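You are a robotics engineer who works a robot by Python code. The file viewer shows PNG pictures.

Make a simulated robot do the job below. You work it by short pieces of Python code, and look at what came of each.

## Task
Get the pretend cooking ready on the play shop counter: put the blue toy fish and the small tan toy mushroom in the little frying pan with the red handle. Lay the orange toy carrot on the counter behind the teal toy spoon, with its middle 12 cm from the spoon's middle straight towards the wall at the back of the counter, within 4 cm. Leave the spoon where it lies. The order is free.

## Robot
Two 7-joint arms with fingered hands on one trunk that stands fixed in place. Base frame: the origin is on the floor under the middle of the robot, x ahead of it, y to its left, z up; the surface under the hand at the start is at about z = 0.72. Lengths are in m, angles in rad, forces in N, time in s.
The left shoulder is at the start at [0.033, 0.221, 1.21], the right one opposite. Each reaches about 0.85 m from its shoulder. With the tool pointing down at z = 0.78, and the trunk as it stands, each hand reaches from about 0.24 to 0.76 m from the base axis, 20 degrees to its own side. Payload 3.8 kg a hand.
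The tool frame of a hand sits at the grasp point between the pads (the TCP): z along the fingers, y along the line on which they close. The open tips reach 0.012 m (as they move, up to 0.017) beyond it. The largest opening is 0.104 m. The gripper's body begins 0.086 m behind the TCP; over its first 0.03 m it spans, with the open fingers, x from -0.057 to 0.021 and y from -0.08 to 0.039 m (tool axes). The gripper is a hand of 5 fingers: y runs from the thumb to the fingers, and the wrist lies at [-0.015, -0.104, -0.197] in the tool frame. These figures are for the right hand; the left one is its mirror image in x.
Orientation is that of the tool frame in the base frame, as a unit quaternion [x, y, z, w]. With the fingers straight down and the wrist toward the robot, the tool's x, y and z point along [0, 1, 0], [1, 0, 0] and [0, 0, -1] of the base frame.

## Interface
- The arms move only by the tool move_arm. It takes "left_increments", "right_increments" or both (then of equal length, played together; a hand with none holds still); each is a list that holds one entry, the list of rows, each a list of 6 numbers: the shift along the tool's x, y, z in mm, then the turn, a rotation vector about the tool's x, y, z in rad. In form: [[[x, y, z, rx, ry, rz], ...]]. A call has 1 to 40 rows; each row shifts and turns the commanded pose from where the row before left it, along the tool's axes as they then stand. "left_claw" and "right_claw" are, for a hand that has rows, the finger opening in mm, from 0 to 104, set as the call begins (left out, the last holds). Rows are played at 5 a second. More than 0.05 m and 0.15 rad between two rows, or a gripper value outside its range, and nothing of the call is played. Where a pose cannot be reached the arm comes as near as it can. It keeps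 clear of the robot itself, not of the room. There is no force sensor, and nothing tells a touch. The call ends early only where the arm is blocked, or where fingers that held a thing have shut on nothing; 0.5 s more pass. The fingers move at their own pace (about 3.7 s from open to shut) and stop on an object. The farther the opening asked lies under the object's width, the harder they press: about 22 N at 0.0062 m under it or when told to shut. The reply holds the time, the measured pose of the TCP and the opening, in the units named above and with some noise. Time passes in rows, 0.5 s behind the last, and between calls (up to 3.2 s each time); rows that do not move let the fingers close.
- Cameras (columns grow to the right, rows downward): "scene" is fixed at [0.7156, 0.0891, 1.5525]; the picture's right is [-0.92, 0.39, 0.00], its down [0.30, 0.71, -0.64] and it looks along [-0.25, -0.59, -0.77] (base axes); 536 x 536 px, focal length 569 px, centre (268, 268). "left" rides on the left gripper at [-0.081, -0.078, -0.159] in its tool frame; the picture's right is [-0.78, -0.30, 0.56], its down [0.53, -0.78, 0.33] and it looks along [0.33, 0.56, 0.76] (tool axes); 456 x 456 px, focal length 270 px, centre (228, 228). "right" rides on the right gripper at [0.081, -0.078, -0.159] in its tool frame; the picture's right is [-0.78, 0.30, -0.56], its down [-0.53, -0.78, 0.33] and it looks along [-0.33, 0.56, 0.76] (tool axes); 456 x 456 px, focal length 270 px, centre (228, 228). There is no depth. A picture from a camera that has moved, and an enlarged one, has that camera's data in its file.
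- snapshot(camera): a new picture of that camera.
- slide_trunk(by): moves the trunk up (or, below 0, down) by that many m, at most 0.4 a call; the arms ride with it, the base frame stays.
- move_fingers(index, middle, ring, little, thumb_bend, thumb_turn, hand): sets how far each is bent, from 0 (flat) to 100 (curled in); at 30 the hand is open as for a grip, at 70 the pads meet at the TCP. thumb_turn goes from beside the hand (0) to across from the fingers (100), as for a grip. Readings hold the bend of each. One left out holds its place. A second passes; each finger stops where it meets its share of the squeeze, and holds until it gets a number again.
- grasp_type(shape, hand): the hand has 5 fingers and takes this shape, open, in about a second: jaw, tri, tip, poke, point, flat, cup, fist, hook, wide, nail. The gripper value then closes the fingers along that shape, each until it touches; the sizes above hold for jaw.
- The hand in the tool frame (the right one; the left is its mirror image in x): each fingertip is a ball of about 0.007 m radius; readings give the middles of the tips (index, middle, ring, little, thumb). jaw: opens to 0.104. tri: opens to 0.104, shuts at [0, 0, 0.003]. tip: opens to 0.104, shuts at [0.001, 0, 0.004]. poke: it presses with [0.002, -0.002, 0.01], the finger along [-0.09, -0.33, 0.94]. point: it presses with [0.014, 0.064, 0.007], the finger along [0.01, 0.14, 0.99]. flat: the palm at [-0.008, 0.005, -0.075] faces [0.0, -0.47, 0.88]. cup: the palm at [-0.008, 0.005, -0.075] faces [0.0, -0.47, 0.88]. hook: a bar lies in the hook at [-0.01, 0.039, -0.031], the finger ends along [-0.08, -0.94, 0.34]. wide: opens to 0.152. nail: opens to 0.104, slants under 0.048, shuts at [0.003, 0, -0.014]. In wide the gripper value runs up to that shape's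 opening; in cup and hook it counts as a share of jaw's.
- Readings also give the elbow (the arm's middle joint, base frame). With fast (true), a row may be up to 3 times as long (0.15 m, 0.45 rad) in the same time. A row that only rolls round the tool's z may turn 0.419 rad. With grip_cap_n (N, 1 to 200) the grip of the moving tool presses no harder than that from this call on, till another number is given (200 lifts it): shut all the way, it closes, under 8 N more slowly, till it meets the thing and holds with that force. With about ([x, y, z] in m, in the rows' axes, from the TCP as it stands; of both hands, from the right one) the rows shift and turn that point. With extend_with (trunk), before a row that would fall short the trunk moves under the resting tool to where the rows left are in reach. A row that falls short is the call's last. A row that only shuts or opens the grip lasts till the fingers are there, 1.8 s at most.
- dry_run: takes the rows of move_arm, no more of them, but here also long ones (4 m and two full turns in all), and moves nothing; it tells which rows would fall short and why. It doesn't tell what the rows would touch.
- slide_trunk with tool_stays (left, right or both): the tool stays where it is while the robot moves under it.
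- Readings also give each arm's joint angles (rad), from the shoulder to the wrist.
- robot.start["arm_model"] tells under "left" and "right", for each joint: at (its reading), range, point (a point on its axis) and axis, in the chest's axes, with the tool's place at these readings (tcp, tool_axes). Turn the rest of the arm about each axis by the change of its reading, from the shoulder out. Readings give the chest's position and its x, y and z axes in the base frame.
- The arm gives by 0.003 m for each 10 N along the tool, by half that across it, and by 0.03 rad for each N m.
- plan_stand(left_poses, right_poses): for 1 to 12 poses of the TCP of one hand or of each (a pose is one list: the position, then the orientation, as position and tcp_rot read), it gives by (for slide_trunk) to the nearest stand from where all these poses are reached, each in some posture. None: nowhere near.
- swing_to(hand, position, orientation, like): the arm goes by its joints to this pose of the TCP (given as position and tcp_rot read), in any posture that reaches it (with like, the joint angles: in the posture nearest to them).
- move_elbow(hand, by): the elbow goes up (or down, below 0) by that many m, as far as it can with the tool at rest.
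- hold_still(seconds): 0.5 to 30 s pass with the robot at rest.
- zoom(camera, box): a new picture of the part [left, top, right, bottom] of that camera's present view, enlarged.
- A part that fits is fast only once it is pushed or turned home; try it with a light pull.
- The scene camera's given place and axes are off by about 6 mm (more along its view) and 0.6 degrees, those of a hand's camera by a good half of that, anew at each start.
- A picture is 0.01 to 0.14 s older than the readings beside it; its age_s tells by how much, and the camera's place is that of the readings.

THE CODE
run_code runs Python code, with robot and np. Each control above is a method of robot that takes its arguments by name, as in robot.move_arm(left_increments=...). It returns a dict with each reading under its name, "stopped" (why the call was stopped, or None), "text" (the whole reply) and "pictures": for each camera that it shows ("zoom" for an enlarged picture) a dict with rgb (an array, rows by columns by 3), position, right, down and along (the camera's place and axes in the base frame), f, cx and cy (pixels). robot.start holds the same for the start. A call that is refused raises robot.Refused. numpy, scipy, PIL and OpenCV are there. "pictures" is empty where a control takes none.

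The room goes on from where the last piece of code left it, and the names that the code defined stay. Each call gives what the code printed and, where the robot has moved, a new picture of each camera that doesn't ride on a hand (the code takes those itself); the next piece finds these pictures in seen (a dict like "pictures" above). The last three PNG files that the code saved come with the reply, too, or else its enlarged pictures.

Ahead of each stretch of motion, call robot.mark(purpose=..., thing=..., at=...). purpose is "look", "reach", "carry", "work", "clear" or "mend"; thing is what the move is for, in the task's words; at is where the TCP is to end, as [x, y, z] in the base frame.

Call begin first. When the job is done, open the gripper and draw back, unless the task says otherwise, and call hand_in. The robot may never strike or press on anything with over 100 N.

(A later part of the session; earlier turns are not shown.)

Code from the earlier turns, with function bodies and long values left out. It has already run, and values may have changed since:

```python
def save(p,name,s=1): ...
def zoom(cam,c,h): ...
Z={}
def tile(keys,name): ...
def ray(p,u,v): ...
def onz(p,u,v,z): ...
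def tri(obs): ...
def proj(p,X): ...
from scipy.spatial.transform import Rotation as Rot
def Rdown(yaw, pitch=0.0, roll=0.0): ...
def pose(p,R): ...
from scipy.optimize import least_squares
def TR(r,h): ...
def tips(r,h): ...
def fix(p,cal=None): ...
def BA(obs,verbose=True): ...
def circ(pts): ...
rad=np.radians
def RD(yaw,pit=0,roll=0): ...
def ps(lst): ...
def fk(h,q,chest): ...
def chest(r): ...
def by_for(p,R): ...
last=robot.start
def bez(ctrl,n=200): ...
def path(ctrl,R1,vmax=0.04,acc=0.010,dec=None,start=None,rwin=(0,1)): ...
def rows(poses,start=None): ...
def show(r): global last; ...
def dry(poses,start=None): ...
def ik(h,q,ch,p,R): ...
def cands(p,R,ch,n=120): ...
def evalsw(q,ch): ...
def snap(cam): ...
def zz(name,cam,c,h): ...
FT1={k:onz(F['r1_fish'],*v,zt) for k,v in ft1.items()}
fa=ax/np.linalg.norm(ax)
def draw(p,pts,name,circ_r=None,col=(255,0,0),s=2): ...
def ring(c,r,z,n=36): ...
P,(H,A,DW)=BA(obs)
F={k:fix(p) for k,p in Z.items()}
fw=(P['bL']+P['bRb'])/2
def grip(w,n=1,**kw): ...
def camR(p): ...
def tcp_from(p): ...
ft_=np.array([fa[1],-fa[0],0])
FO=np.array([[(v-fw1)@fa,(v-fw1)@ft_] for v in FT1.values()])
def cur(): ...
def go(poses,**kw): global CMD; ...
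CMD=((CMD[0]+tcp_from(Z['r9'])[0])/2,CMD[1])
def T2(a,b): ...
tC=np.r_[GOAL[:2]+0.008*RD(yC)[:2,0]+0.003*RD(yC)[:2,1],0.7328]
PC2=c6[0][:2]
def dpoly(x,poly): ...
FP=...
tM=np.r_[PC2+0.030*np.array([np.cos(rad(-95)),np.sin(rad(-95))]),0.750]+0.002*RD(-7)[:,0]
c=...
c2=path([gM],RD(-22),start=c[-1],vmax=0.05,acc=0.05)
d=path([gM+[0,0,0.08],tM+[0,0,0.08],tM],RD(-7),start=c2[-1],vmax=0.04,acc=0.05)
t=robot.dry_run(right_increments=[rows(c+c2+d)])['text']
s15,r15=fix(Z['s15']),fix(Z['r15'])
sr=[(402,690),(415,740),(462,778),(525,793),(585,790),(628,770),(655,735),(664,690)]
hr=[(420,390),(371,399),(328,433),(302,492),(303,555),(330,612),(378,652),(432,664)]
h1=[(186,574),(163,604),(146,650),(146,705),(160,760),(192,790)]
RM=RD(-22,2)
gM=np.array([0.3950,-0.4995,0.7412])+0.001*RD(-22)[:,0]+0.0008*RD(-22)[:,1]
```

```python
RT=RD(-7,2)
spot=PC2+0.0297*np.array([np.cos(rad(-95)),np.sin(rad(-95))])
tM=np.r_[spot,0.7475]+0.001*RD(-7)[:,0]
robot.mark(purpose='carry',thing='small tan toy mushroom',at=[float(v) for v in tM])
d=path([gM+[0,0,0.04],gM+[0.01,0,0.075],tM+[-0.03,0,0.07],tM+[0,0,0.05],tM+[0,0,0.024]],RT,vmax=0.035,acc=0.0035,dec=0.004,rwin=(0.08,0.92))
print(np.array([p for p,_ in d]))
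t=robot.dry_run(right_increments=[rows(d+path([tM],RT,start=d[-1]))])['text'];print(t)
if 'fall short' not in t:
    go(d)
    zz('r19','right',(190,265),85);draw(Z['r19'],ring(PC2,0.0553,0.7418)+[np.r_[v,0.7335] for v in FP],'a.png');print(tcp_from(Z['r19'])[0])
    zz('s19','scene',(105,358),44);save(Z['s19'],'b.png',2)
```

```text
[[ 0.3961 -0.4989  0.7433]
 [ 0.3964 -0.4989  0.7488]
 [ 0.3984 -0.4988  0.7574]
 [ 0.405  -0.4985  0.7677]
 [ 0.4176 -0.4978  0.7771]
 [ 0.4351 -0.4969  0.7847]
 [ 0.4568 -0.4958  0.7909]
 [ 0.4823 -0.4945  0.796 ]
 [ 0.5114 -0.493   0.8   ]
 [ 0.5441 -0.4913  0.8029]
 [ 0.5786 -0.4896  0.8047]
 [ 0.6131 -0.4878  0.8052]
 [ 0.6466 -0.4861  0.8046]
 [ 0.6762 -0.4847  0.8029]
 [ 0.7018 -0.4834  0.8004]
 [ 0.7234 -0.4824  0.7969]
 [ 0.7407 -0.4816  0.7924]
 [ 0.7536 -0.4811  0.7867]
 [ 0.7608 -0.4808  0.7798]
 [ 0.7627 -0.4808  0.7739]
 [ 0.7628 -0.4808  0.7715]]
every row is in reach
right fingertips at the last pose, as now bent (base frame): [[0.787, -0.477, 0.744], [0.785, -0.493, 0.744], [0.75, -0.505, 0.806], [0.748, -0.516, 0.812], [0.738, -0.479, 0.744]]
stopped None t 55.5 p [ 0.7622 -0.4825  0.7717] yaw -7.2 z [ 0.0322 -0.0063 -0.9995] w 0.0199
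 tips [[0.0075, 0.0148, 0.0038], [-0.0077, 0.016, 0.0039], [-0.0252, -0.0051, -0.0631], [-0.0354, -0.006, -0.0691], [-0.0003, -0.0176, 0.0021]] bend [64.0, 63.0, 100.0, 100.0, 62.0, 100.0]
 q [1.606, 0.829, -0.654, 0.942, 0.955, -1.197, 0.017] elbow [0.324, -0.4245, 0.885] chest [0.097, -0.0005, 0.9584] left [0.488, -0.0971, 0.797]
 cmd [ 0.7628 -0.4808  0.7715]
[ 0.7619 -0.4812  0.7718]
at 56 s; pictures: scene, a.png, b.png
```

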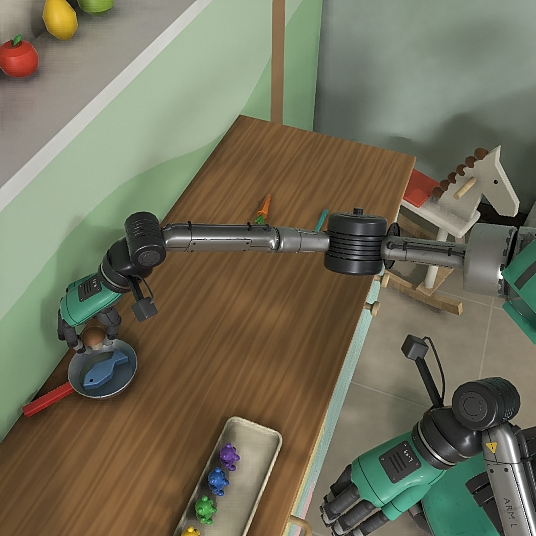

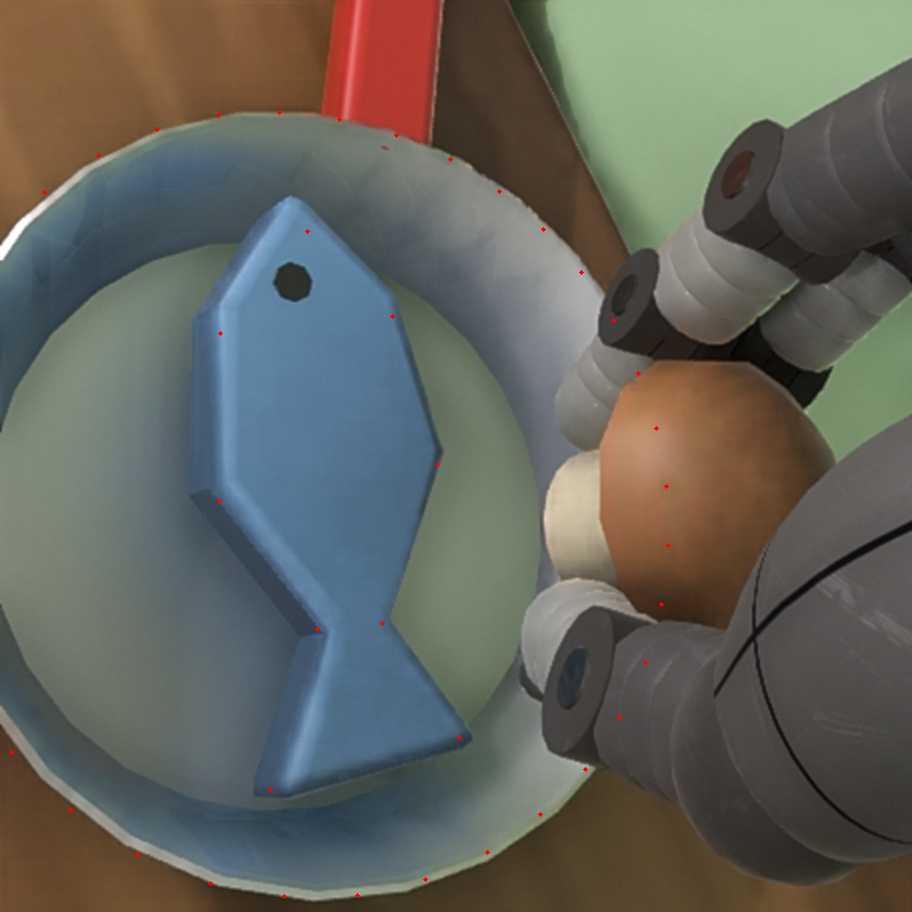

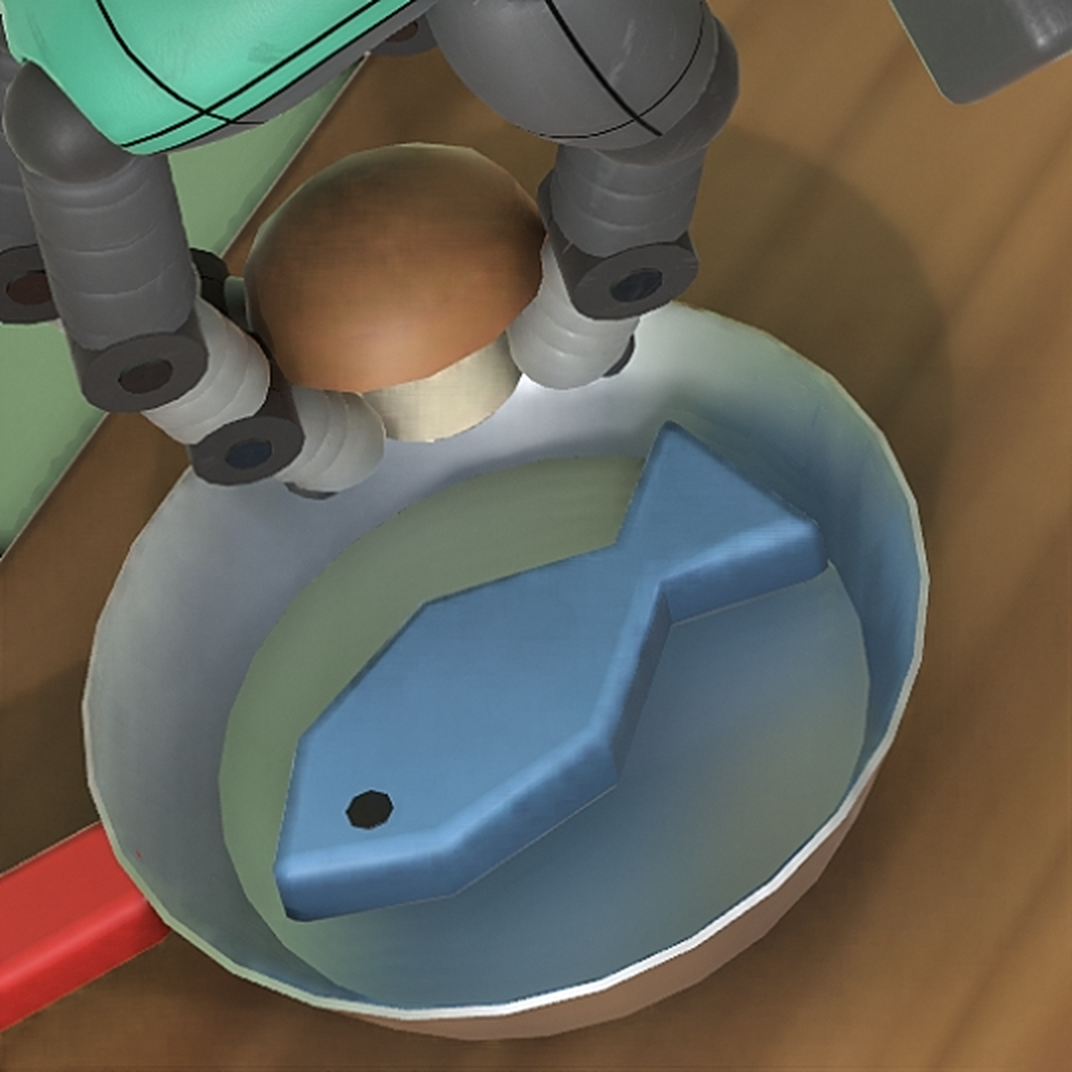

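```python
s19,r19=fix(Z['s19']),fix(Z['r19'])
def T2(a,b): return tri([(s19,a[0]/2,a[1]/2),(r19,b[0]/2,b[1]/2)])
Q={}
for k,a,b in (('eye',(369,810),(293,282)),('nose',(277,868),(292,199)),('hL',(299,741),(393,296)),('bL',(425,603),(441,451)),('wL',(618,544),(390,623)),('tA',(669,422),(471,739)),('tB',(815,523),(283,789)),('wR',(664,583),(328,630)),('bR',(605,735),(216,488)),('hR',(447,850),(219,306)),('bRb',(617,787),(190,494)),('wRb',(671,626),(300,633)),('thumb',(565,333),(583,636)),('index',(333,441),(604,404))):
    Q[k]=T2(a,b);print(k,Q[k])
print(tips(last,'right')[[0,1,4]])
ss=[(385,433),(410,441),(440,440),(475,426),(505,403),(520,378)];sh=[(585,451),(560,466),(547,492),(544,522),(549,552),(560,577)]
for z in (0.754,0.757,0.76,0.763):
    print(z,circ([onz(s19,u/2,v/2,z) for u,v in ss])[0],circ([onz(r19,u/2,v/2,z) for u,v in sh])[0])
def fitc(pts,r):
    pts=np.array(pts)[:,:2];c0=circ(pts)[0][:2];return least_squares(lambda c:np.linalg.norm(pts-c,axis=1)-r,c0).x
for z in (0.754,0.757,0.76,0.763):
    print('stem',z,fitc([onz(s19,u/2,v/2,z) for u,v in ss],0.0109),fitc([onz(r19,u/2,v/2,z) for u,v in sh],0.0109))
cs_=[(248,318),(288,383),(358,392),(440,372),(500,335),(538,290)];ch_=[(657,361),(620,391),(599,448),(600,520),(618,588)]
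for z in (0.772,0.775,0.778,0.781):
    print('cap',z,fitc([onz(s19,u/2,v/2,z) for u,v in cs_],0.02),fitc([onz(r19,u/2,v/2,z) for u,v in ch_],0.02))
fl=[(0,430),(28,365),(80,305),(160,256),(235,243),(405,284),(460,335),(510,410),(536,490),(538,570),(500,700),(380,797),(290,809),(170,795),(80,735),(15,640)]
for z in (0.7205,0.722,0.7235): print('floor',z,circ([onz(r19,u/2,v/2,z) for u,v in fl]))
```

```text
eye (array([ 0.7881, -0.4353,  0.7413]), array([0.0004, 0.0004]))
nose (array([ 0.8005, -0.431 ,  0.7417]), array([0.0001, 0.0001]))
hL (array([ 0.7947, -0.4509,  0.7387]), array([0.0005, 0.0005]))
bL (array([ 0.7751, -0.4661,  0.7375]), array([0.0006, 0.0006]))
wL (array([ 0.7494, -0.4679,  0.733 ]), array([0.0005, 0.0005]))
tA (array([ 0.7386, -0.4862,  0.7304]), array([0.0006, 0.0006]))
tB (array([ 0.7239, -0.4603,  0.7332]), array([0.0002, 0.0002]))
wR (array([ 0.7452, -0.4591,  0.7335]), array([0.0005, 0.0005]))
bR (array([ 0.7573, -0.437 ,  0.7366]), array([0.0001, 0.0001]))
hR (array([ 0.7804, -0.4271,  0.7392]), array([0.0007, 0.0007]))
bRb (array([ 0.7587, -0.4362,  0.7253]), array([0.0005, 0.0005]))
wRb (array([ 0.7463, -0.4588,  0.7236]), array([0.0005, 0.0005]))
thumb (array([ 0.7469, -0.4812,  0.7654]), array([0.0007, 0.0007]))
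index (array([ 0.7786, -0.4759,  0.7663]), array([0.0008, 0.0008]))
[[ 0.7779 -0.4769  0.7684]
 [ 0.7772 -0.4922  0.7683]
 [ 0.7448 -0.4806  0.769 ]]
0.754 [ 0.7641 -0.4897  0.0114] [ 0.7682 -0.4897  0.0123]
0.757 [ 0.7639 -0.4875  0.0114] [ 0.7668 -0.488   0.0121]
0.76 [ 0.7637 -0.4853  0.0113] [ 0.7655 -0.4863  0.0119]
0.763 [ 0.7635 -0.4831  0.0113] [ 0.7641 -0.4847  0.0116]
stem 0.754 [ 0.7641 -0.489 ] [ 0.7681 -0.4881]
stem 0.757 [ 0.7639 -0.4869] [ 0.7667 -0.4866]
stem 0.76 [ 0.7637 -0.4848] [ 0.7654 -0.4852]
stem 0.763 [ 0.7635 -0.4827] [ 0.7641 -0.4838]
cap 0.772 [ 0.7649 -0.4952] [ 0.7701 -0.4938]
cap 0.775 [ 0.7647 -0.493 ] [ 0.7685 -0.4923]
cap 0.778 [ 0.7645 -0.4909] [ 0.767  -0.4908]
cap 0.781 [ 0.7643 -0.4887] [ 0.7655 -0.4893]
floor 0.7205 (array([ 0.7647, -0.4531,  0.0435]), np.float64(0.0011089848186522366))
floor 0.722 (array([ 0.7642, -0.4527,  0.0432]), np.float64(0.0011010049173676081))
floor 0.7235 (array([ 0.7636, -0.4522,  0.0429]), np.float64(0.001093025016359897))
at 56 s; pictures: none, as the robot has not moved
```

```python
names=list(FT1.keys())
mod={k:np.array([FO[i,0],-FO[i,1],0.0]) for i,k in enumerate(names)}
mod['bRb']=mod['bR']+[0,0,-0.0100];mod['wRb']=mod['wR']+[0,0,-0.0100];mod['hRb']=mod['hR']+[0,0,-0.0100];mod['tBb']=mod['tB']+[0,0,-0.0100]
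e=P['eye']-fw;mod['eye']=np.array([e[:2]@fa[:2],-(e[:2]@ft_[:2]),0.0012])
oh=dict(eye=(293,282),nose=(292,199),hL=(393,296),bL=(441,451),wL=(390,623),tA=(471,739),tB=(283,791),bRb=(190,494),wRb=(300,633),hRb=(193,322),tBb=(254,793))
os_=dict(eye=(369,810),nose=(277,868),hL=(299,741),bL=(425,603),wL=(618,544),tA=(669,422),tB=(817,523),bRb=(617,787),wRb=(671,626),hRb=(455,893),tBb=(826,566))
def fres(x,ws):
    R=Rot.from_euler('ZYX',x[3:6]).as_matrix();r=[]
    for k,uv in oh.items(): r+=list((proj(r19,x[:3]+R@mod[k])-np.array(uv)/2)/r19['f']*0.22*1000)
    for k,uv in os_.items(): r+=list(ws*((proj(s19,x[:3]+R@mod[k])-np.array(uv)/2)/s19['f']*0.98*1000-x[6:8]))
    return np.r_[r,x[6:8]*0.3]
for ws in (0,1):
    s=least_squares(fres,[0.765,-0.452,0.735,0.5,0,0,0,0],args=(ws,),x_scale=[.001]*3+[.02]*3+[1,1]);R=Rot.from_euler('ZYX',s.x[3:6]).as_matrix()
    print(ws,s.x,np.abs(s.fun).max());FW={k:s.x[:3]+R@v for k,v in mod.items()}
    print({k:FW[k] for k in('nose','tA','tB','wL','bL')})
rimh=[(0,240),(50,191),(155,131),(230,113),(330,114),(440,147),(520,200),(600,285),(597,770),(545,822),(432,880),(315,902),(195,880),(85,815),(0,730)]
for z in (0.741,0.743,0.745): print(z,circ([onz(r19,u/2,v/2,z) for u,v in rimh]))
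print('spot',spot,PC2)
```

```text
0 [ 0.7666 -0.452   0.7374  0.5181 -0.0636  0.0781  0.      0.    ] 1.6768899899722443
{'nose': array([ 0.8018, -0.432 ,  0.74  ]), 'tA': array([ 0.7392, -0.485 ,  0.7337]), 'tB': array([ 0.7231, -0.4596,  0.736 ]), 'wL': array([ 0.7507, -0.4673,  0.7356]), 'bL': array([ 0.7761, -0.4674,  0.7361])}
1 [ 0.7667 -0.4523  0.7366  0.5263 -0.0922  0.0353 -0.9078 -0.4289] 1.5549800187201666
{'nose': array([ 0.8017, -0.432 ,  0.7403]), 'tA': array([ 0.7396, -0.4855,  0.7324]), 'tB': array([ 0.7233, -0.4601,  0.7333]), 'wL': array([ 0.7509, -0.4676,  0.7344]), 'bL': array([ 0.7763, -0.4676,  0.736 ])}
0.741 (array([ 0.7661, -0.4536,  0.0561]), np.float64(0.00039872726999879565))
0.743 (array([ 0.7653, -0.453 ,  0.0555]), np.float64(0.00039448455129729304))
0.745 (array([ 0.7645, -0.4523,  0.0549]), np.float64(0.00039024183256362865))
spot [ 0.7626 -0.4818] [ 0.7652 -0.4522]
at 56 s; pictures: none, as the robot has not moved
```

```python
def mres(x,ws=0.7):
    n=np.array([x[3],x[4],1.]);n/=np.linalg.norm(n);r=[]
    for cam,pts,off,rad_,w in ((s19,ss,0,0.0109,ws),(r19,sh,0,0.0109,1),(s19,cs_,0.0188,0.0199,ws),(r19,ch_,0.0188,0.0199,1)):
        c=x[:3]+off*n
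        if cam is s19: c=c+0.0009*np.array(cam['right'])+0.0004*np.array(cam['down'])
        for u,v in pts:
            o,d_=ray(cam,u/2,v/2);X=o+d_*((c-o)@n)/(d_@n);r.append(w*(np.linalg.norm(X-c)-rad_)*1000)
    return np.array(r)
s=least_squares(mres,[0.7637,-0.483,0.763,0,-0.2],x_scale=[.001]*3+[.05]*2);print(s.x,s.fun)
mn=np.array([s.x[3],s.x[4],1.]);mn/=np.linalg.norm(mn);mb=s.x[:3];print('tilt',np.degrees(np.arccos(mn[2])),'cap',mb+0.0188*mn)
u_=np.cross(mn,[1,0,0]);u_/=np.linalg.norm(u_);v_=np.cross(mn,u_)
cpts=[mb+o*mn+r_*(np.cos(a)*u_+np.sin(a)*v_) for o,r_ in ((0,0.0109),(0.0188,0.0199)) for a in np.linspace(0,6.283,30)]
draw(Z['r19'],cpts,'a.png');draw(Z['s19'],cpts,'b.png')
pc_,Rc_=tcp_from(Z['r19'])
for roll in (-15,-10,10,15):
    Rn=RD(-7,2,roll);D=Rn@RT.T;print(roll,D@mn,D@(mb-pc_),D@(mb+0.0188*mn-pc_))
```

```text
[ 0.7644 -0.4836  0.7605  0.0278 -0.2287] [-0.3063 -0.0377  0.225   0.1414  0.1165 -0.0089  0.0301 -0.0202 -0.0434 -0.1076 -0.0953 -0.0329 -0.0255  0.2424 -0.0368 -0.0561 -0.0741 -0.0724
  0.1468  0.035  -0.0869 -0.1994  0.3986]
tilt 12.972403437561354 cap [ 0.7649 -0.4878  0.7788]
-15 [0.0578 0.0343 0.9977] [ 0.0021 -0.0053 -0.0104] [ 0.0032 -0.0046  0.0084]
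-10 [ 0.0472 -0.0519  0.9975] [ 0.0023 -0.0043 -0.0108] [ 0.0032 -0.0053  0.008 ]
10 [ 0.0087 -0.3873  0.9219] [ 0.0028 -0.0004 -0.0115] [ 0.0029 -0.0077  0.0058]
15 [ 0.0004 -0.4656  0.885 ] [ 0.0029  0.0006 -0.0115] [ 0.0029 -0.0082  0.0052]
at 56 s; pictures: a.png, b.png
```

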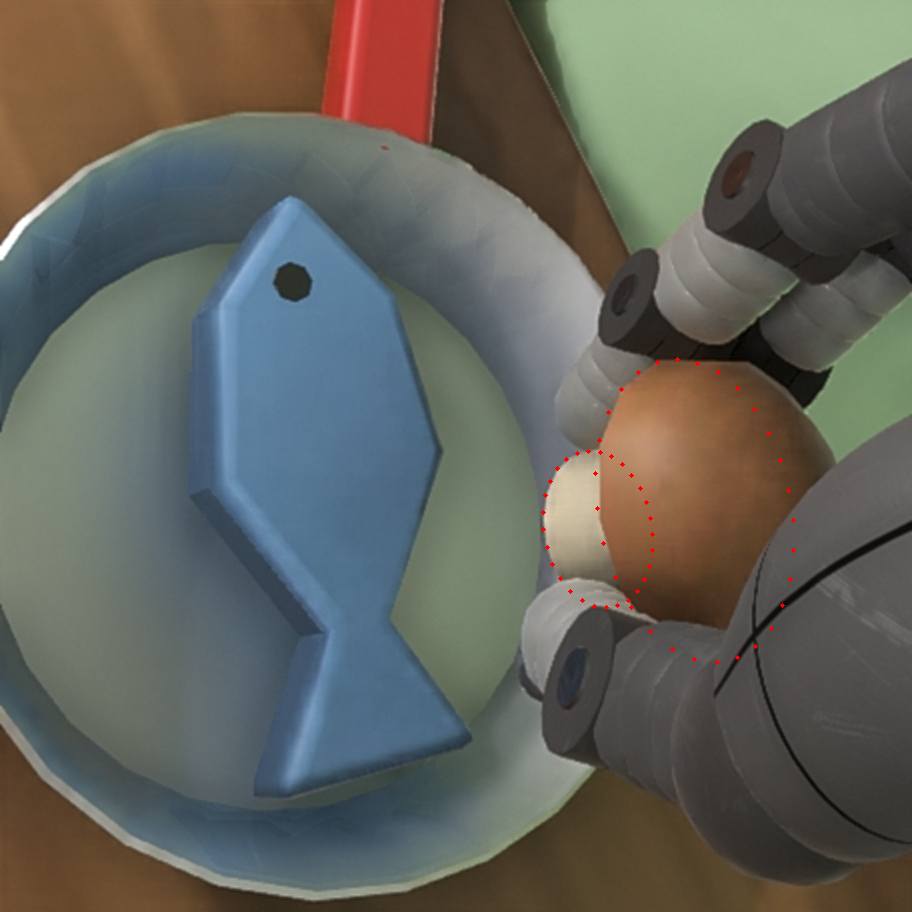

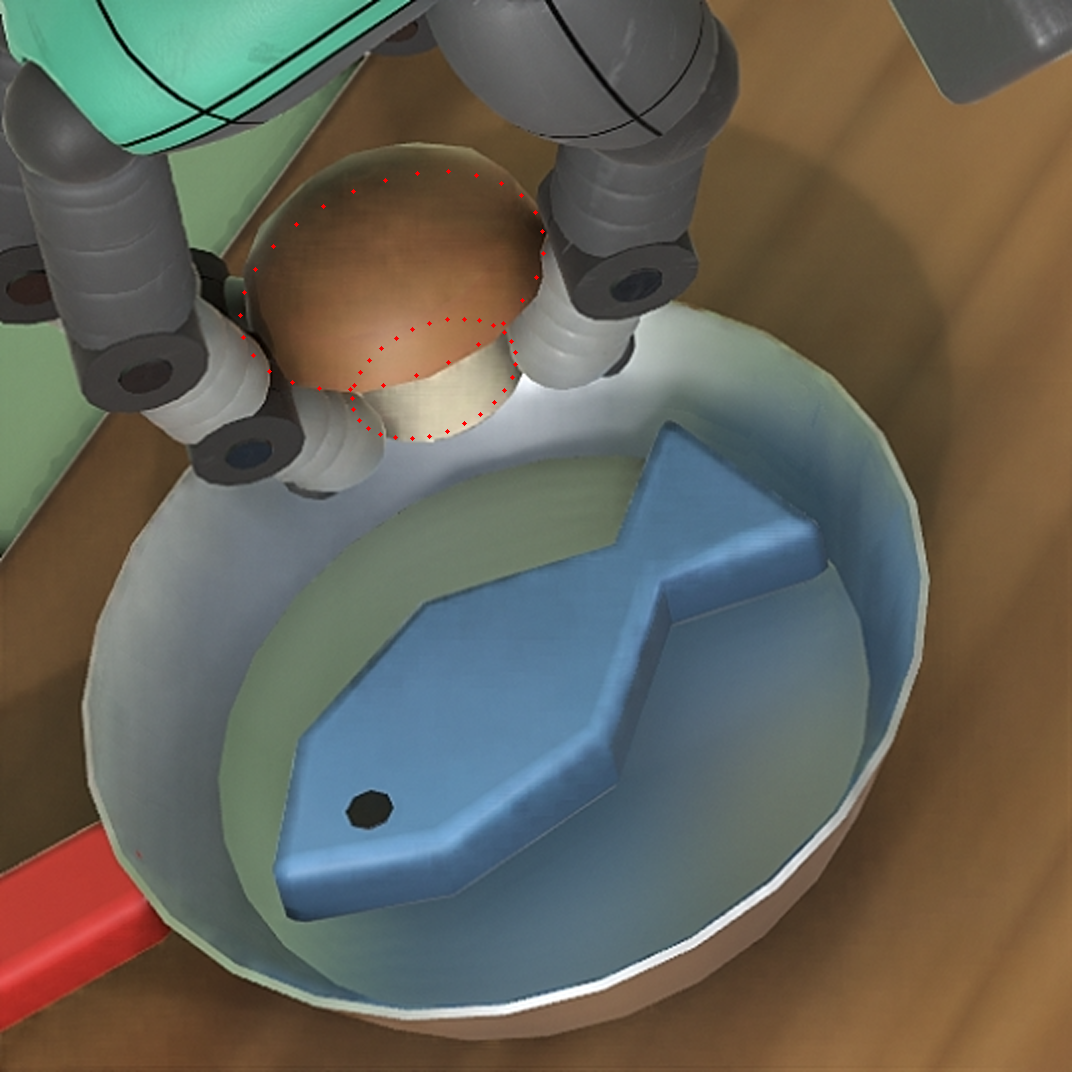

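```python
RT2=RD(-13,1,-11)
D=RT2@RT.T;off=D@(mb-pc_);print(off,D@mn)
tM=np.array([0.7630-off[0]+0.001,-0.4809-off[1],0.7485])+(CMD[0]-pc_)*[1,1,0];print(tM)
for t_ in np.array(last['right_fingertips'])[[0,1,4]]: print(tM-(CMD[0]-pc_)+RT2@t_)
robot.mark(purpose='carry',thing='small tan toy mushroom',at=[float(v) for v in tM])
d=path([tM+[0,0,0.012],tM],RT2,vmax=0.004,acc=0.002,dec=0.001)
t=robot.dry_run(right_increments=[rows(d)])['text'];print(len(d),t)
if 'fall short' not in t:
    go(d)
    zz('r20','right',(200,265),85);draw(Z['r20'],ring(PC2,0.0553,0.7425)+list(FW.values()),'a.png');print(tcp_from(Z['r20'])[0])
    zz('s20','scene',(105,358),44);save(Z['s20'],'b.png',2)
```

```text
[ 0.0016 -0.0047 -0.0108] [ 0.0624 -0.0436  0.9971]
[ 0.7633 -0.4758  0.7485]
[ 0.7784 -0.4731  0.7439]
[ 0.7762 -0.4879  0.7467]
[ 0.7452 -0.4729  0.7465]
9 every row is in reach
right fingertips at the last pose, as now bent (base frame): [[0.78, -0.473, 0.744], [0.777, -0.489, 0.747], [0.754, -0.487, 0.815], [0.751, -0.497, 0.823], [0.747, -0.473, 0.746]]
stopped None t 57.8 p [ 0.764  -0.4755  0.7506] yaw -13.0 z [-0.0287 -0.1879 -0.9818] w 0.0201
 tips [[0.0084, 0.0158, 0.0032], [-0.0077, 0.016, 0.0039], [-0.024, -0.0043, -0.064], [-0.0354, -0.006, -0.0691], [-0.0001, -0.0163, 0.0018]] bend [64.0, 63.0, 100.0, 100.0, 61.0, 100.0]
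 q [1.595, 0.801, -0.764, 1.019, 0.724, -1.23, 0.216] elbow [0.3313, -0.4152, 0.8801] chest [0.0965, -0.0001, 0.9586] left [0.4876, -0.0968, 0.7971]
 cmd [ 0.7633 -0.4758  0.7485]
[ 0.7637 -0.4751  0.7508]
at 58 s; pictures: scene, a.png, b.png
```

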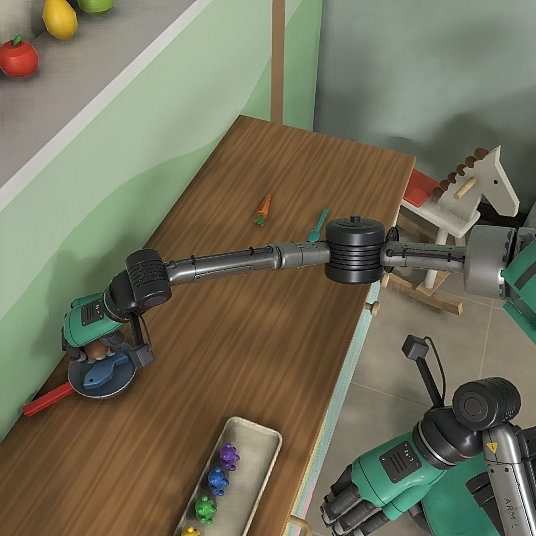

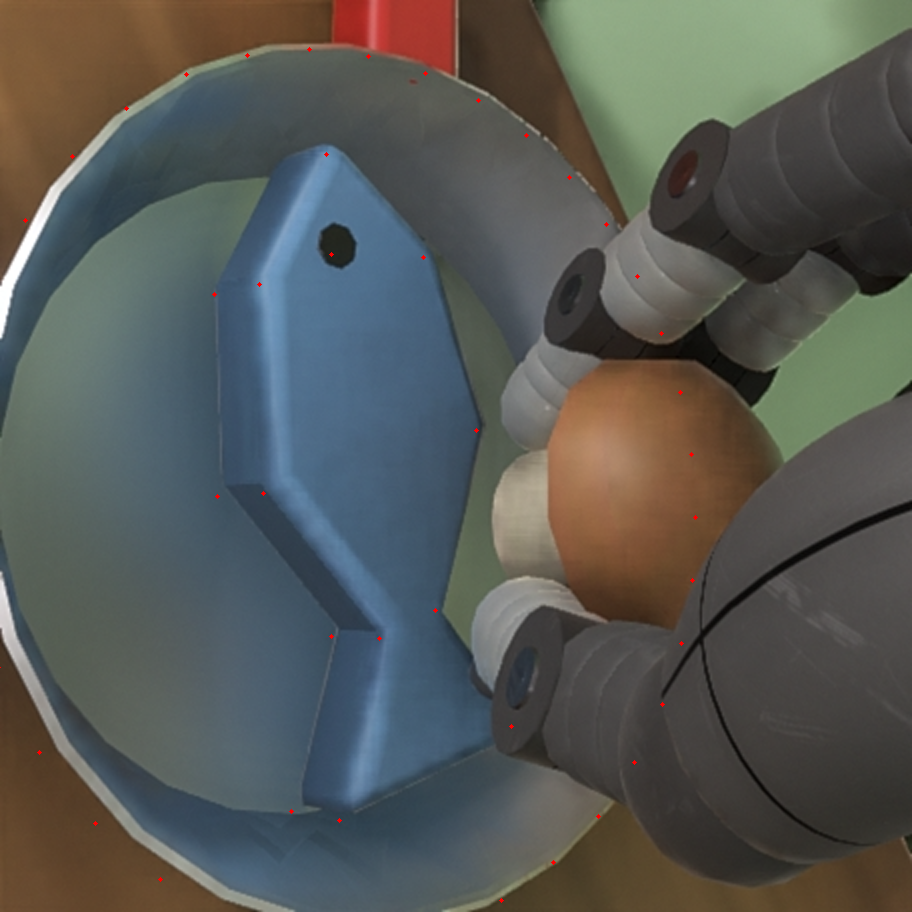

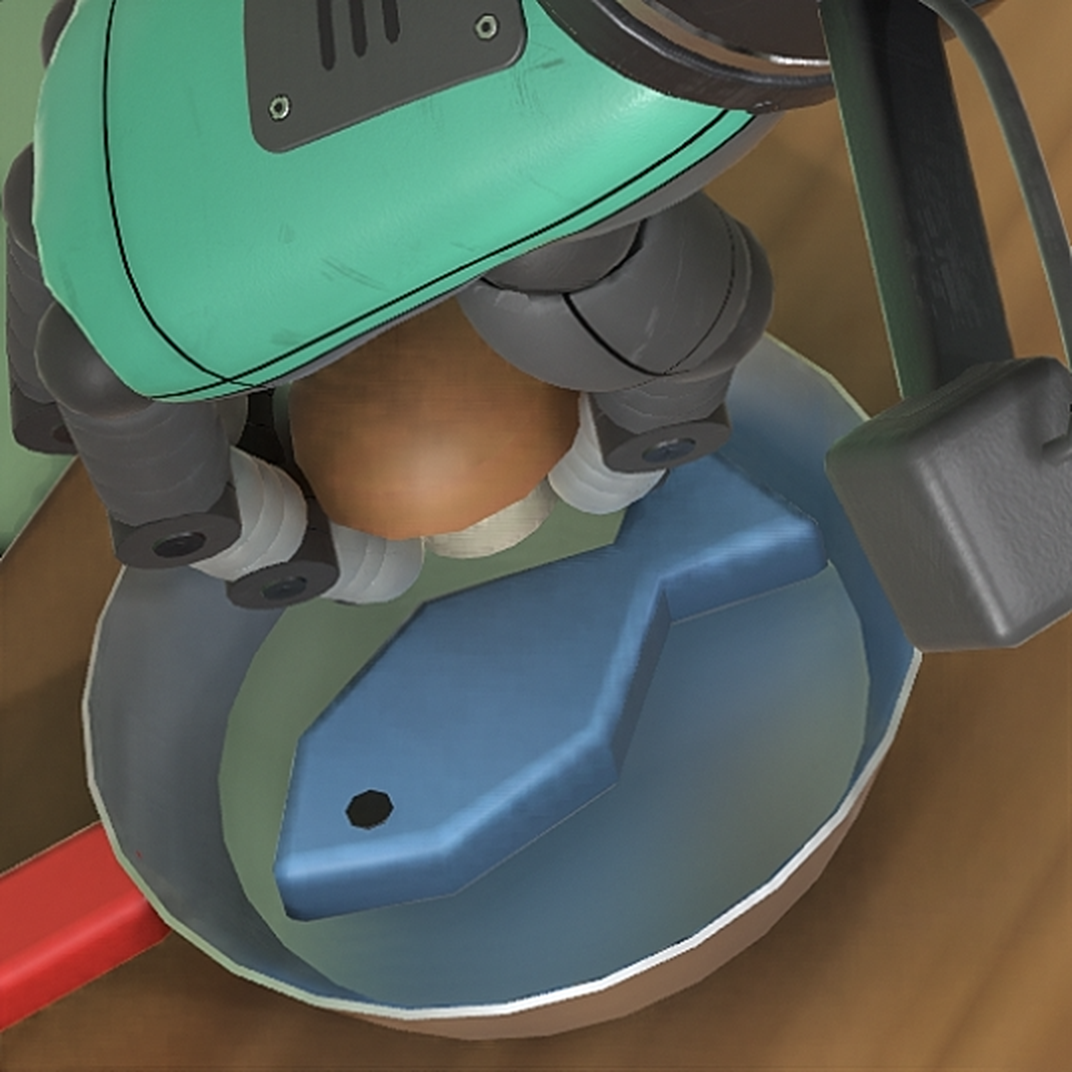

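```python
robot.mark(purpose='clear',thing='small tan toy mushroom',at=[float(v) for v in tM])
go([(tM+[-0.0003,-0.0008,0.0012],RT2)]*6,right_claw=45)
zz('r21','right',(200,265),85);draw(Z['r21'],ring(PC2,0.0553,0.7425)+list(FW.values()),'a.png');print(tcp_from(Z['r21'])[0])
zz('s21','scene',(105,358),44);save(Z['s21'],'b.png',2)
```

```text
stopped None t 59.5 p [ 0.7633 -0.4783  0.7498] yaw -13.0 z [-0.0287 -0.1879 -0.9818] w 0.0477
 tips [[0.0087, 0.029, 0.004], [-0.0089, 0.0306, 0.0047], [-0.025, -0.0069, -0.0566], [-0.0359, -0.0078, -0.0629], [-0.0007, -0.0337, 0.0029]] bend [53.0, 53.0, 95.0, 97.0, 51.0, 100.0]
 q [1.592, 0.805, -0.763, 1.026, 0.726, -1.229, 0.216] elbow [0.3341, -0.4159, 0.8773] chest [0.0969, -0.0005, 0.9584] left [0.4878, -0.0972, 0.7972]
 cmd [ 0.763  -0.4766  0.7497]
[ 0.7627 -0.4758  0.7489]
at 60 s; pictures: scene, a.png, b.png
```

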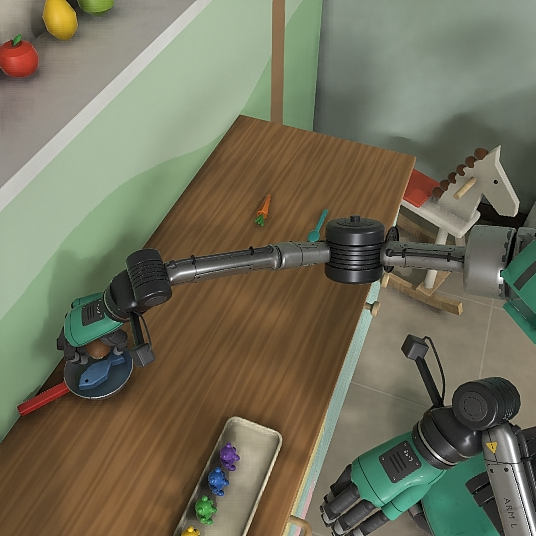

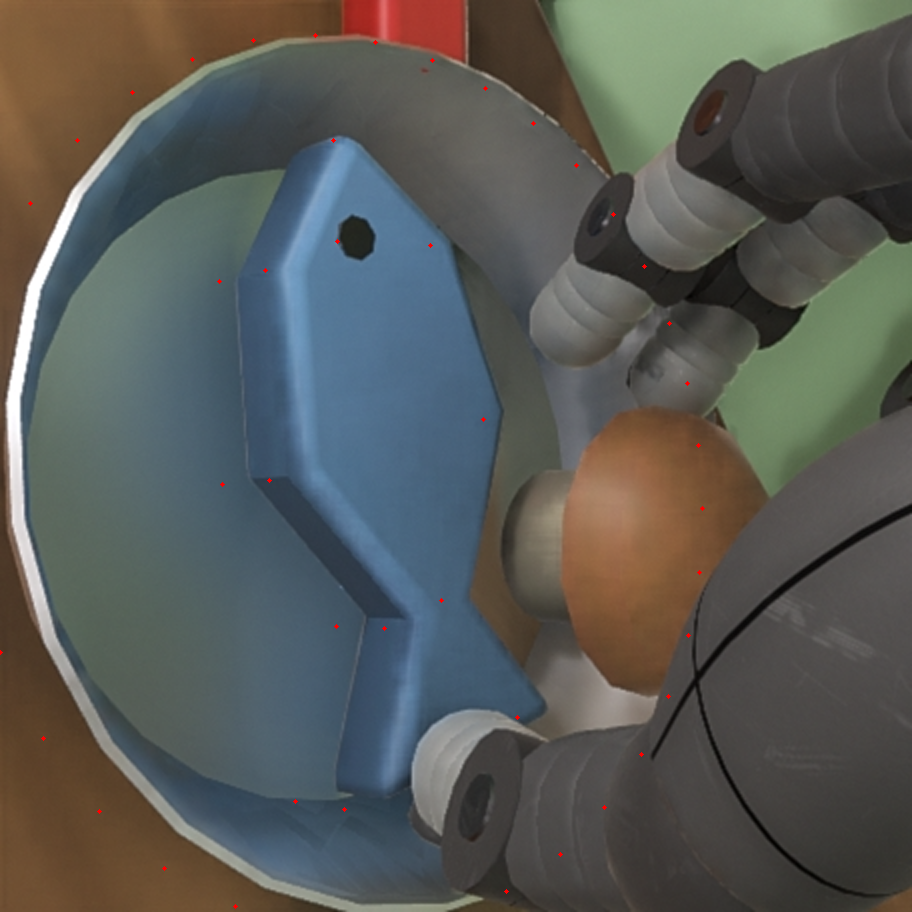

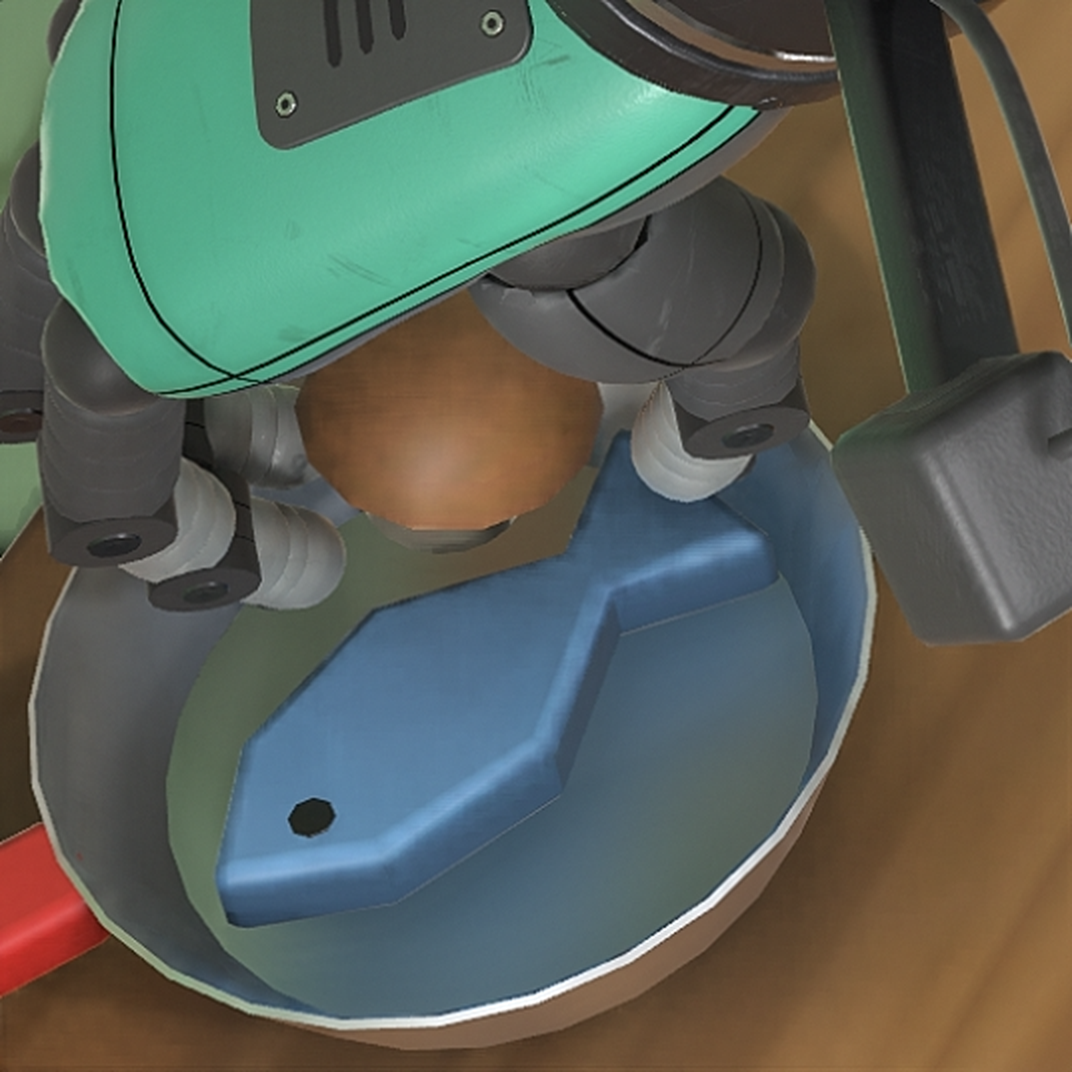

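```python
s21,r21=fix(Z['s21']),fix(Z['r21'])
def mfit(sets,x0):
    def f(x):
        n=np.array([x[3],x[4],1.]);n/=np.linalg.norm(n);r=[]
        for cam,pts,off,rad_,w in sets:
            c=x[:3]+off*n
            if cam['cam']=='scene': c=c+0.0009*np.array(cam['right'])+0.0004*np.array(cam['down'])
            for u,v in pts:
                o,d_=ray(cam,u/2,v/2);X=o+d_*((c-o)@n)/(d_@n);r.append(w*(np.linalg.norm(X-c)-rad_)*1000)
        return np.array(r)
    s=least_squares(f,x0,x_scale=[.001]*3+[.05]*2);n=np.array([s.x[3],s.x[4],1.]);n/=np.linalg.norm(n)
    print('base',s.x[:3],'n',n,'tilt',np.degrees(np.arccos(n[2])),'cap',s.x[:3]+0.0188*n,np.abs(s.fun).max(),np.sqrt(np.diag(np.linalg.inv(s.jac.T@s.jac)))*0.3);return s.x[:3],n
mb2,mn2=mfit([(s21,[(366,514),(385,536),(415,550),(450,553),(490,541),(516,518)],0,0.0109,0.7),(r21,[(545,470),(518,484),(504,515),(501,550),(508,585),(525,612),(545,621)],0,0.0109,1),
 (s21,[(295,400),(306,460),(345,505),(410,530),(475,529),(540,503),(585,462),(604,410)],0.0188,0.0199,0.7),(r21,[(622,411),(585,450),(565,505),(561,575),(576,640),(607,684),(650,696)],0.0188,0.0199,1)],[0.763,-0.483,0.73,0,-0.2])
rim21=[(30,710),(45,620),(75,568),(35,785),(55,850),(105,925),(165,978),(250,1015),(335,1030),(435,1027),(530,1005),(630,967),(715,910),(785,840),(835,760),(868,675),(880,595),(870,520)]
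c21=circ([onz(s21,u/2,v/2,0.7418) for u,v in rim21]);print(c21)
rh21=[(465,58),(370,35),(290,39),(205,65),(130,118),(70,192),(27,285),(6,400),(10,520),(42,640),(98,750),(175,833),(262,886),(355,910),(560,120)]
for z in (0.7418,0.744): print(circ([onz(r21,u/2,v/2,z) for u,v in rh21]))
print(np.linalg.norm(mb2[:2]-c21[0][:2]),np.linalg.norm((mb2+0.0188*mn2)[:2]-c21[0][:2]));print(tips(last,'right'))
```

```text
base [ 0.7658 -0.4875  0.7316] n [-0.0975 -0.0699  0.9928] tilt 6.890746611438203 cap [ 0.764  -0.4888  0.7503] 2.882181070327084 [0.0002 0.0006 0.0007 0.0081 0.0074]
(array([ 0.7721, -0.4535,  0.0552]), np.float64(0.0005765785384268529))
(array([ 0.768 , -0.4567,  0.056 ]), np.float64(0.000481059870345274))
(array([ 0.7672, -0.4551,  0.0552]), np.float64(0.00047393786839083213))
0.034585322898406955 0.03624246553624713
[[ 0.7934 -0.4773  0.7447]
 [ 0.791  -0.4946  0.7473]
 [ 0.7526 -0.49    0.81  ]
 [ 0.7495 -0.499   0.8182]
 [ 0.7302 -0.4719  0.7466]]
at 60 s; pictures: none, as the robot has not moved
```

```python
print(Z['r21']['age_s'],Z['s21']['age_s'])
show(robot.hold_still(seconds=0.5))
zz('r22','right',(200,265),85);draw(Z['r22'],ring(c21[0],0.0553,0.7425),'a.png');print(tcp_from(Z['r22'])[0])
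zz('s22','scene',(105,358),44);draw(Z['s22'],ring(c21[0],0.0553,0.7418),'b.png')
```

```text
0.093 0.108
stopped None t 60.6 p [ 0.7637 -0.478   0.75  ] yaw -13.0 z [-0.0272 -0.1867 -0.982 ] w 0.0445
 tips [[0.0087, 0.029, 0.004], [-0.0096, 0.0291, 0.0016], [-0.025, -0.0071, -0.0554], [-0.0361, -0.0077, -0.0615], [-0.0006, -0.0311, 0.0029]] bend [52.0, 53.0, 95.0, 96.0, 53.0, 100.0]
 q [1.592, 0.805, -0.763, 1.025, 0.726, -1.229, 0.216] elbow [0.3341, -0.4159, 0.8773] chest [0.097, -0.0004, 0.9584] left [0.488, -0.097, 0.7971]
[ 0.7631 -0.4755  0.7491]
at 61 s; pictures: scene, a.png, b.png
```

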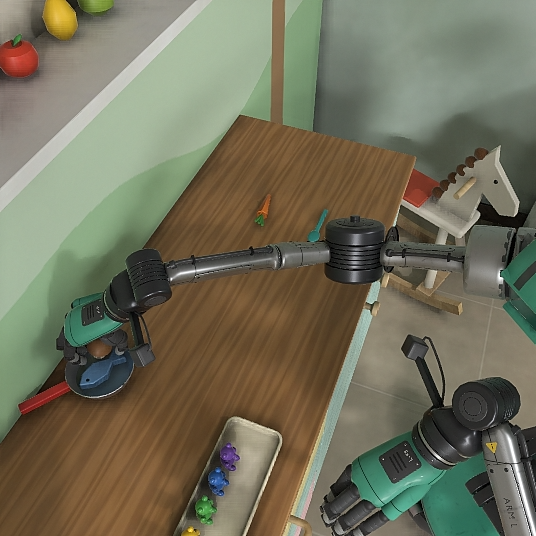

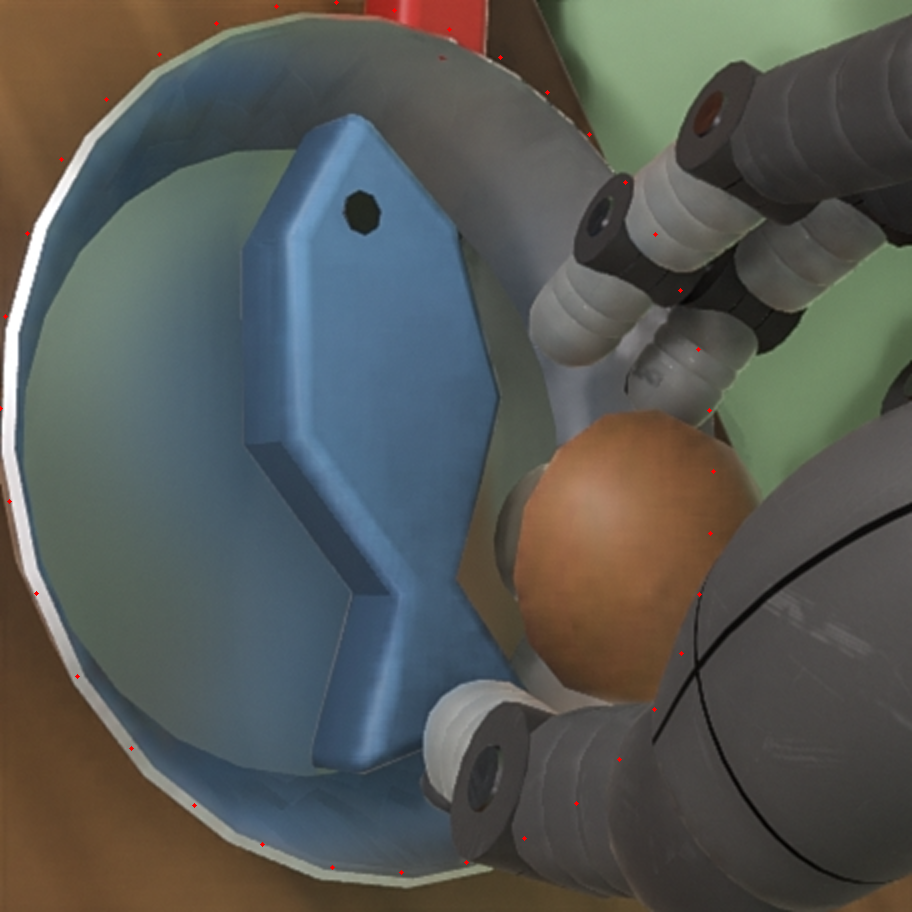

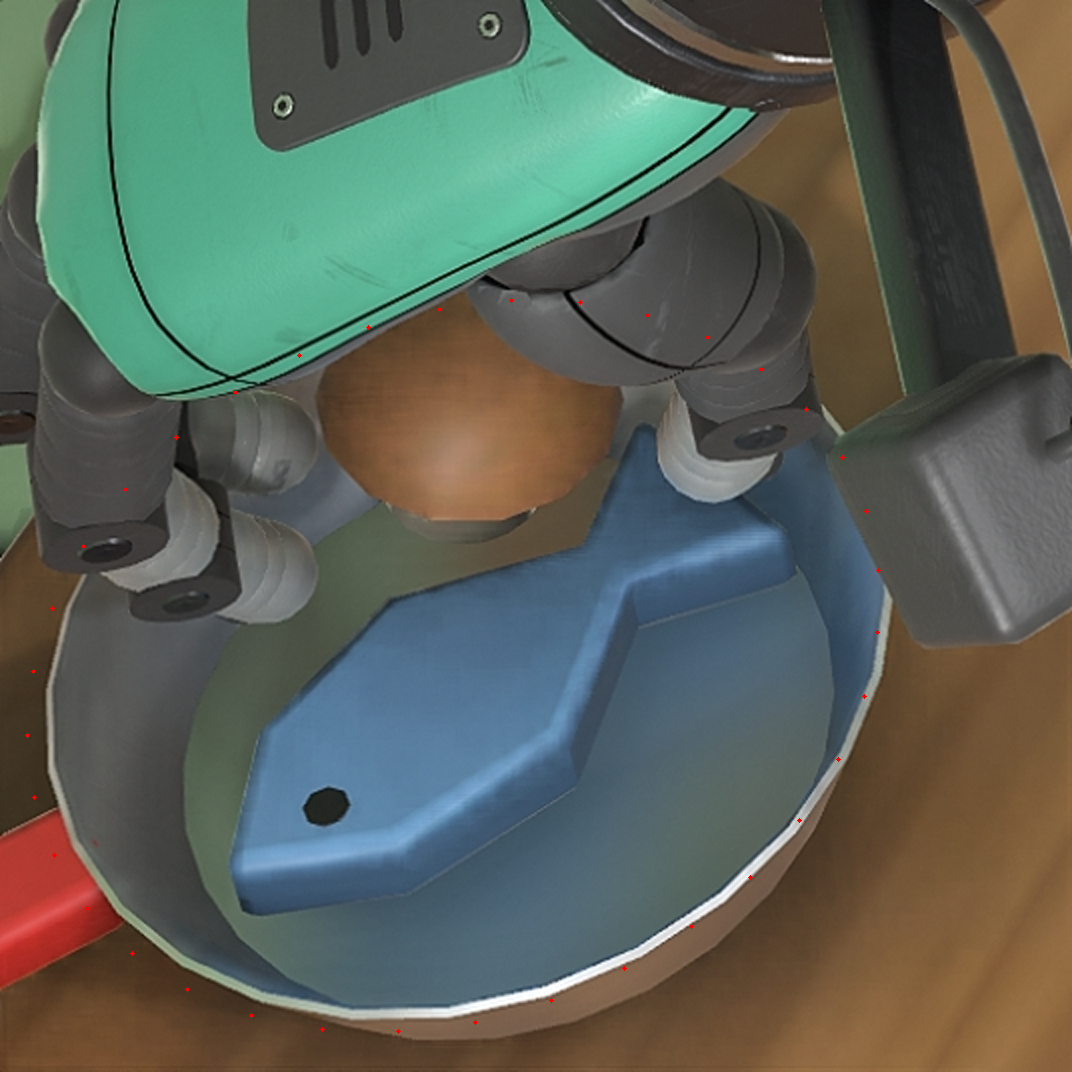

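```python
pE=np.array([0.62,-0.50,0.88])
robot.mark(purpose='clear',thing='small tan toy mushroom',at=[float(v) for v in pE])
go(path([CMD[0]+[0,0,0.03],CMD[0]+[-0.003,0,0.055]],RD(-14,1,-7),vmax=0.015,acc=0.003,dec=0.008,rwin=(0.25,1)))
zz('r23','right',(170,275),85);draw(Z['r23'],ring(PC2,0.0553,0.7425),'a.png');print(tcp_from(Z['r23'])[0])
zz('s23','scene',(100,362),44);save(Z['s23'],'b.png',2)
```

```text
stopped None t 62.5 p [ 0.7591 -0.4773  0.8045] yaw -14.0 z [-0.0177 -0.1201 -0.9926] w 0.0444
 tips [[0.0087, 0.029, 0.004], [-0.0096, 0.0291, 0.0016], [-0.025, -0.0071, -0.0554], [-0.0361, -0.0077, -0.0615], [-0.0006, -0.0311, 0.0029]] bend [52.0, 53.0, 95.0, 96.0, 53.0, 100.0]
 q [1.681, 0.801, -0.712, 1.005, 0.764, -1.325, 0.187] elbow [0.3388, -0.4164, 0.8976] chest [0.0971, -0.0004, 0.9584] left [0.488, -0.097, 0.797]
 cmd [ 0.76   -0.4766  0.8047]
[ 0.7598 -0.4764  0.8051]
at 63 s; pictures: scene, a.png, b.png
```

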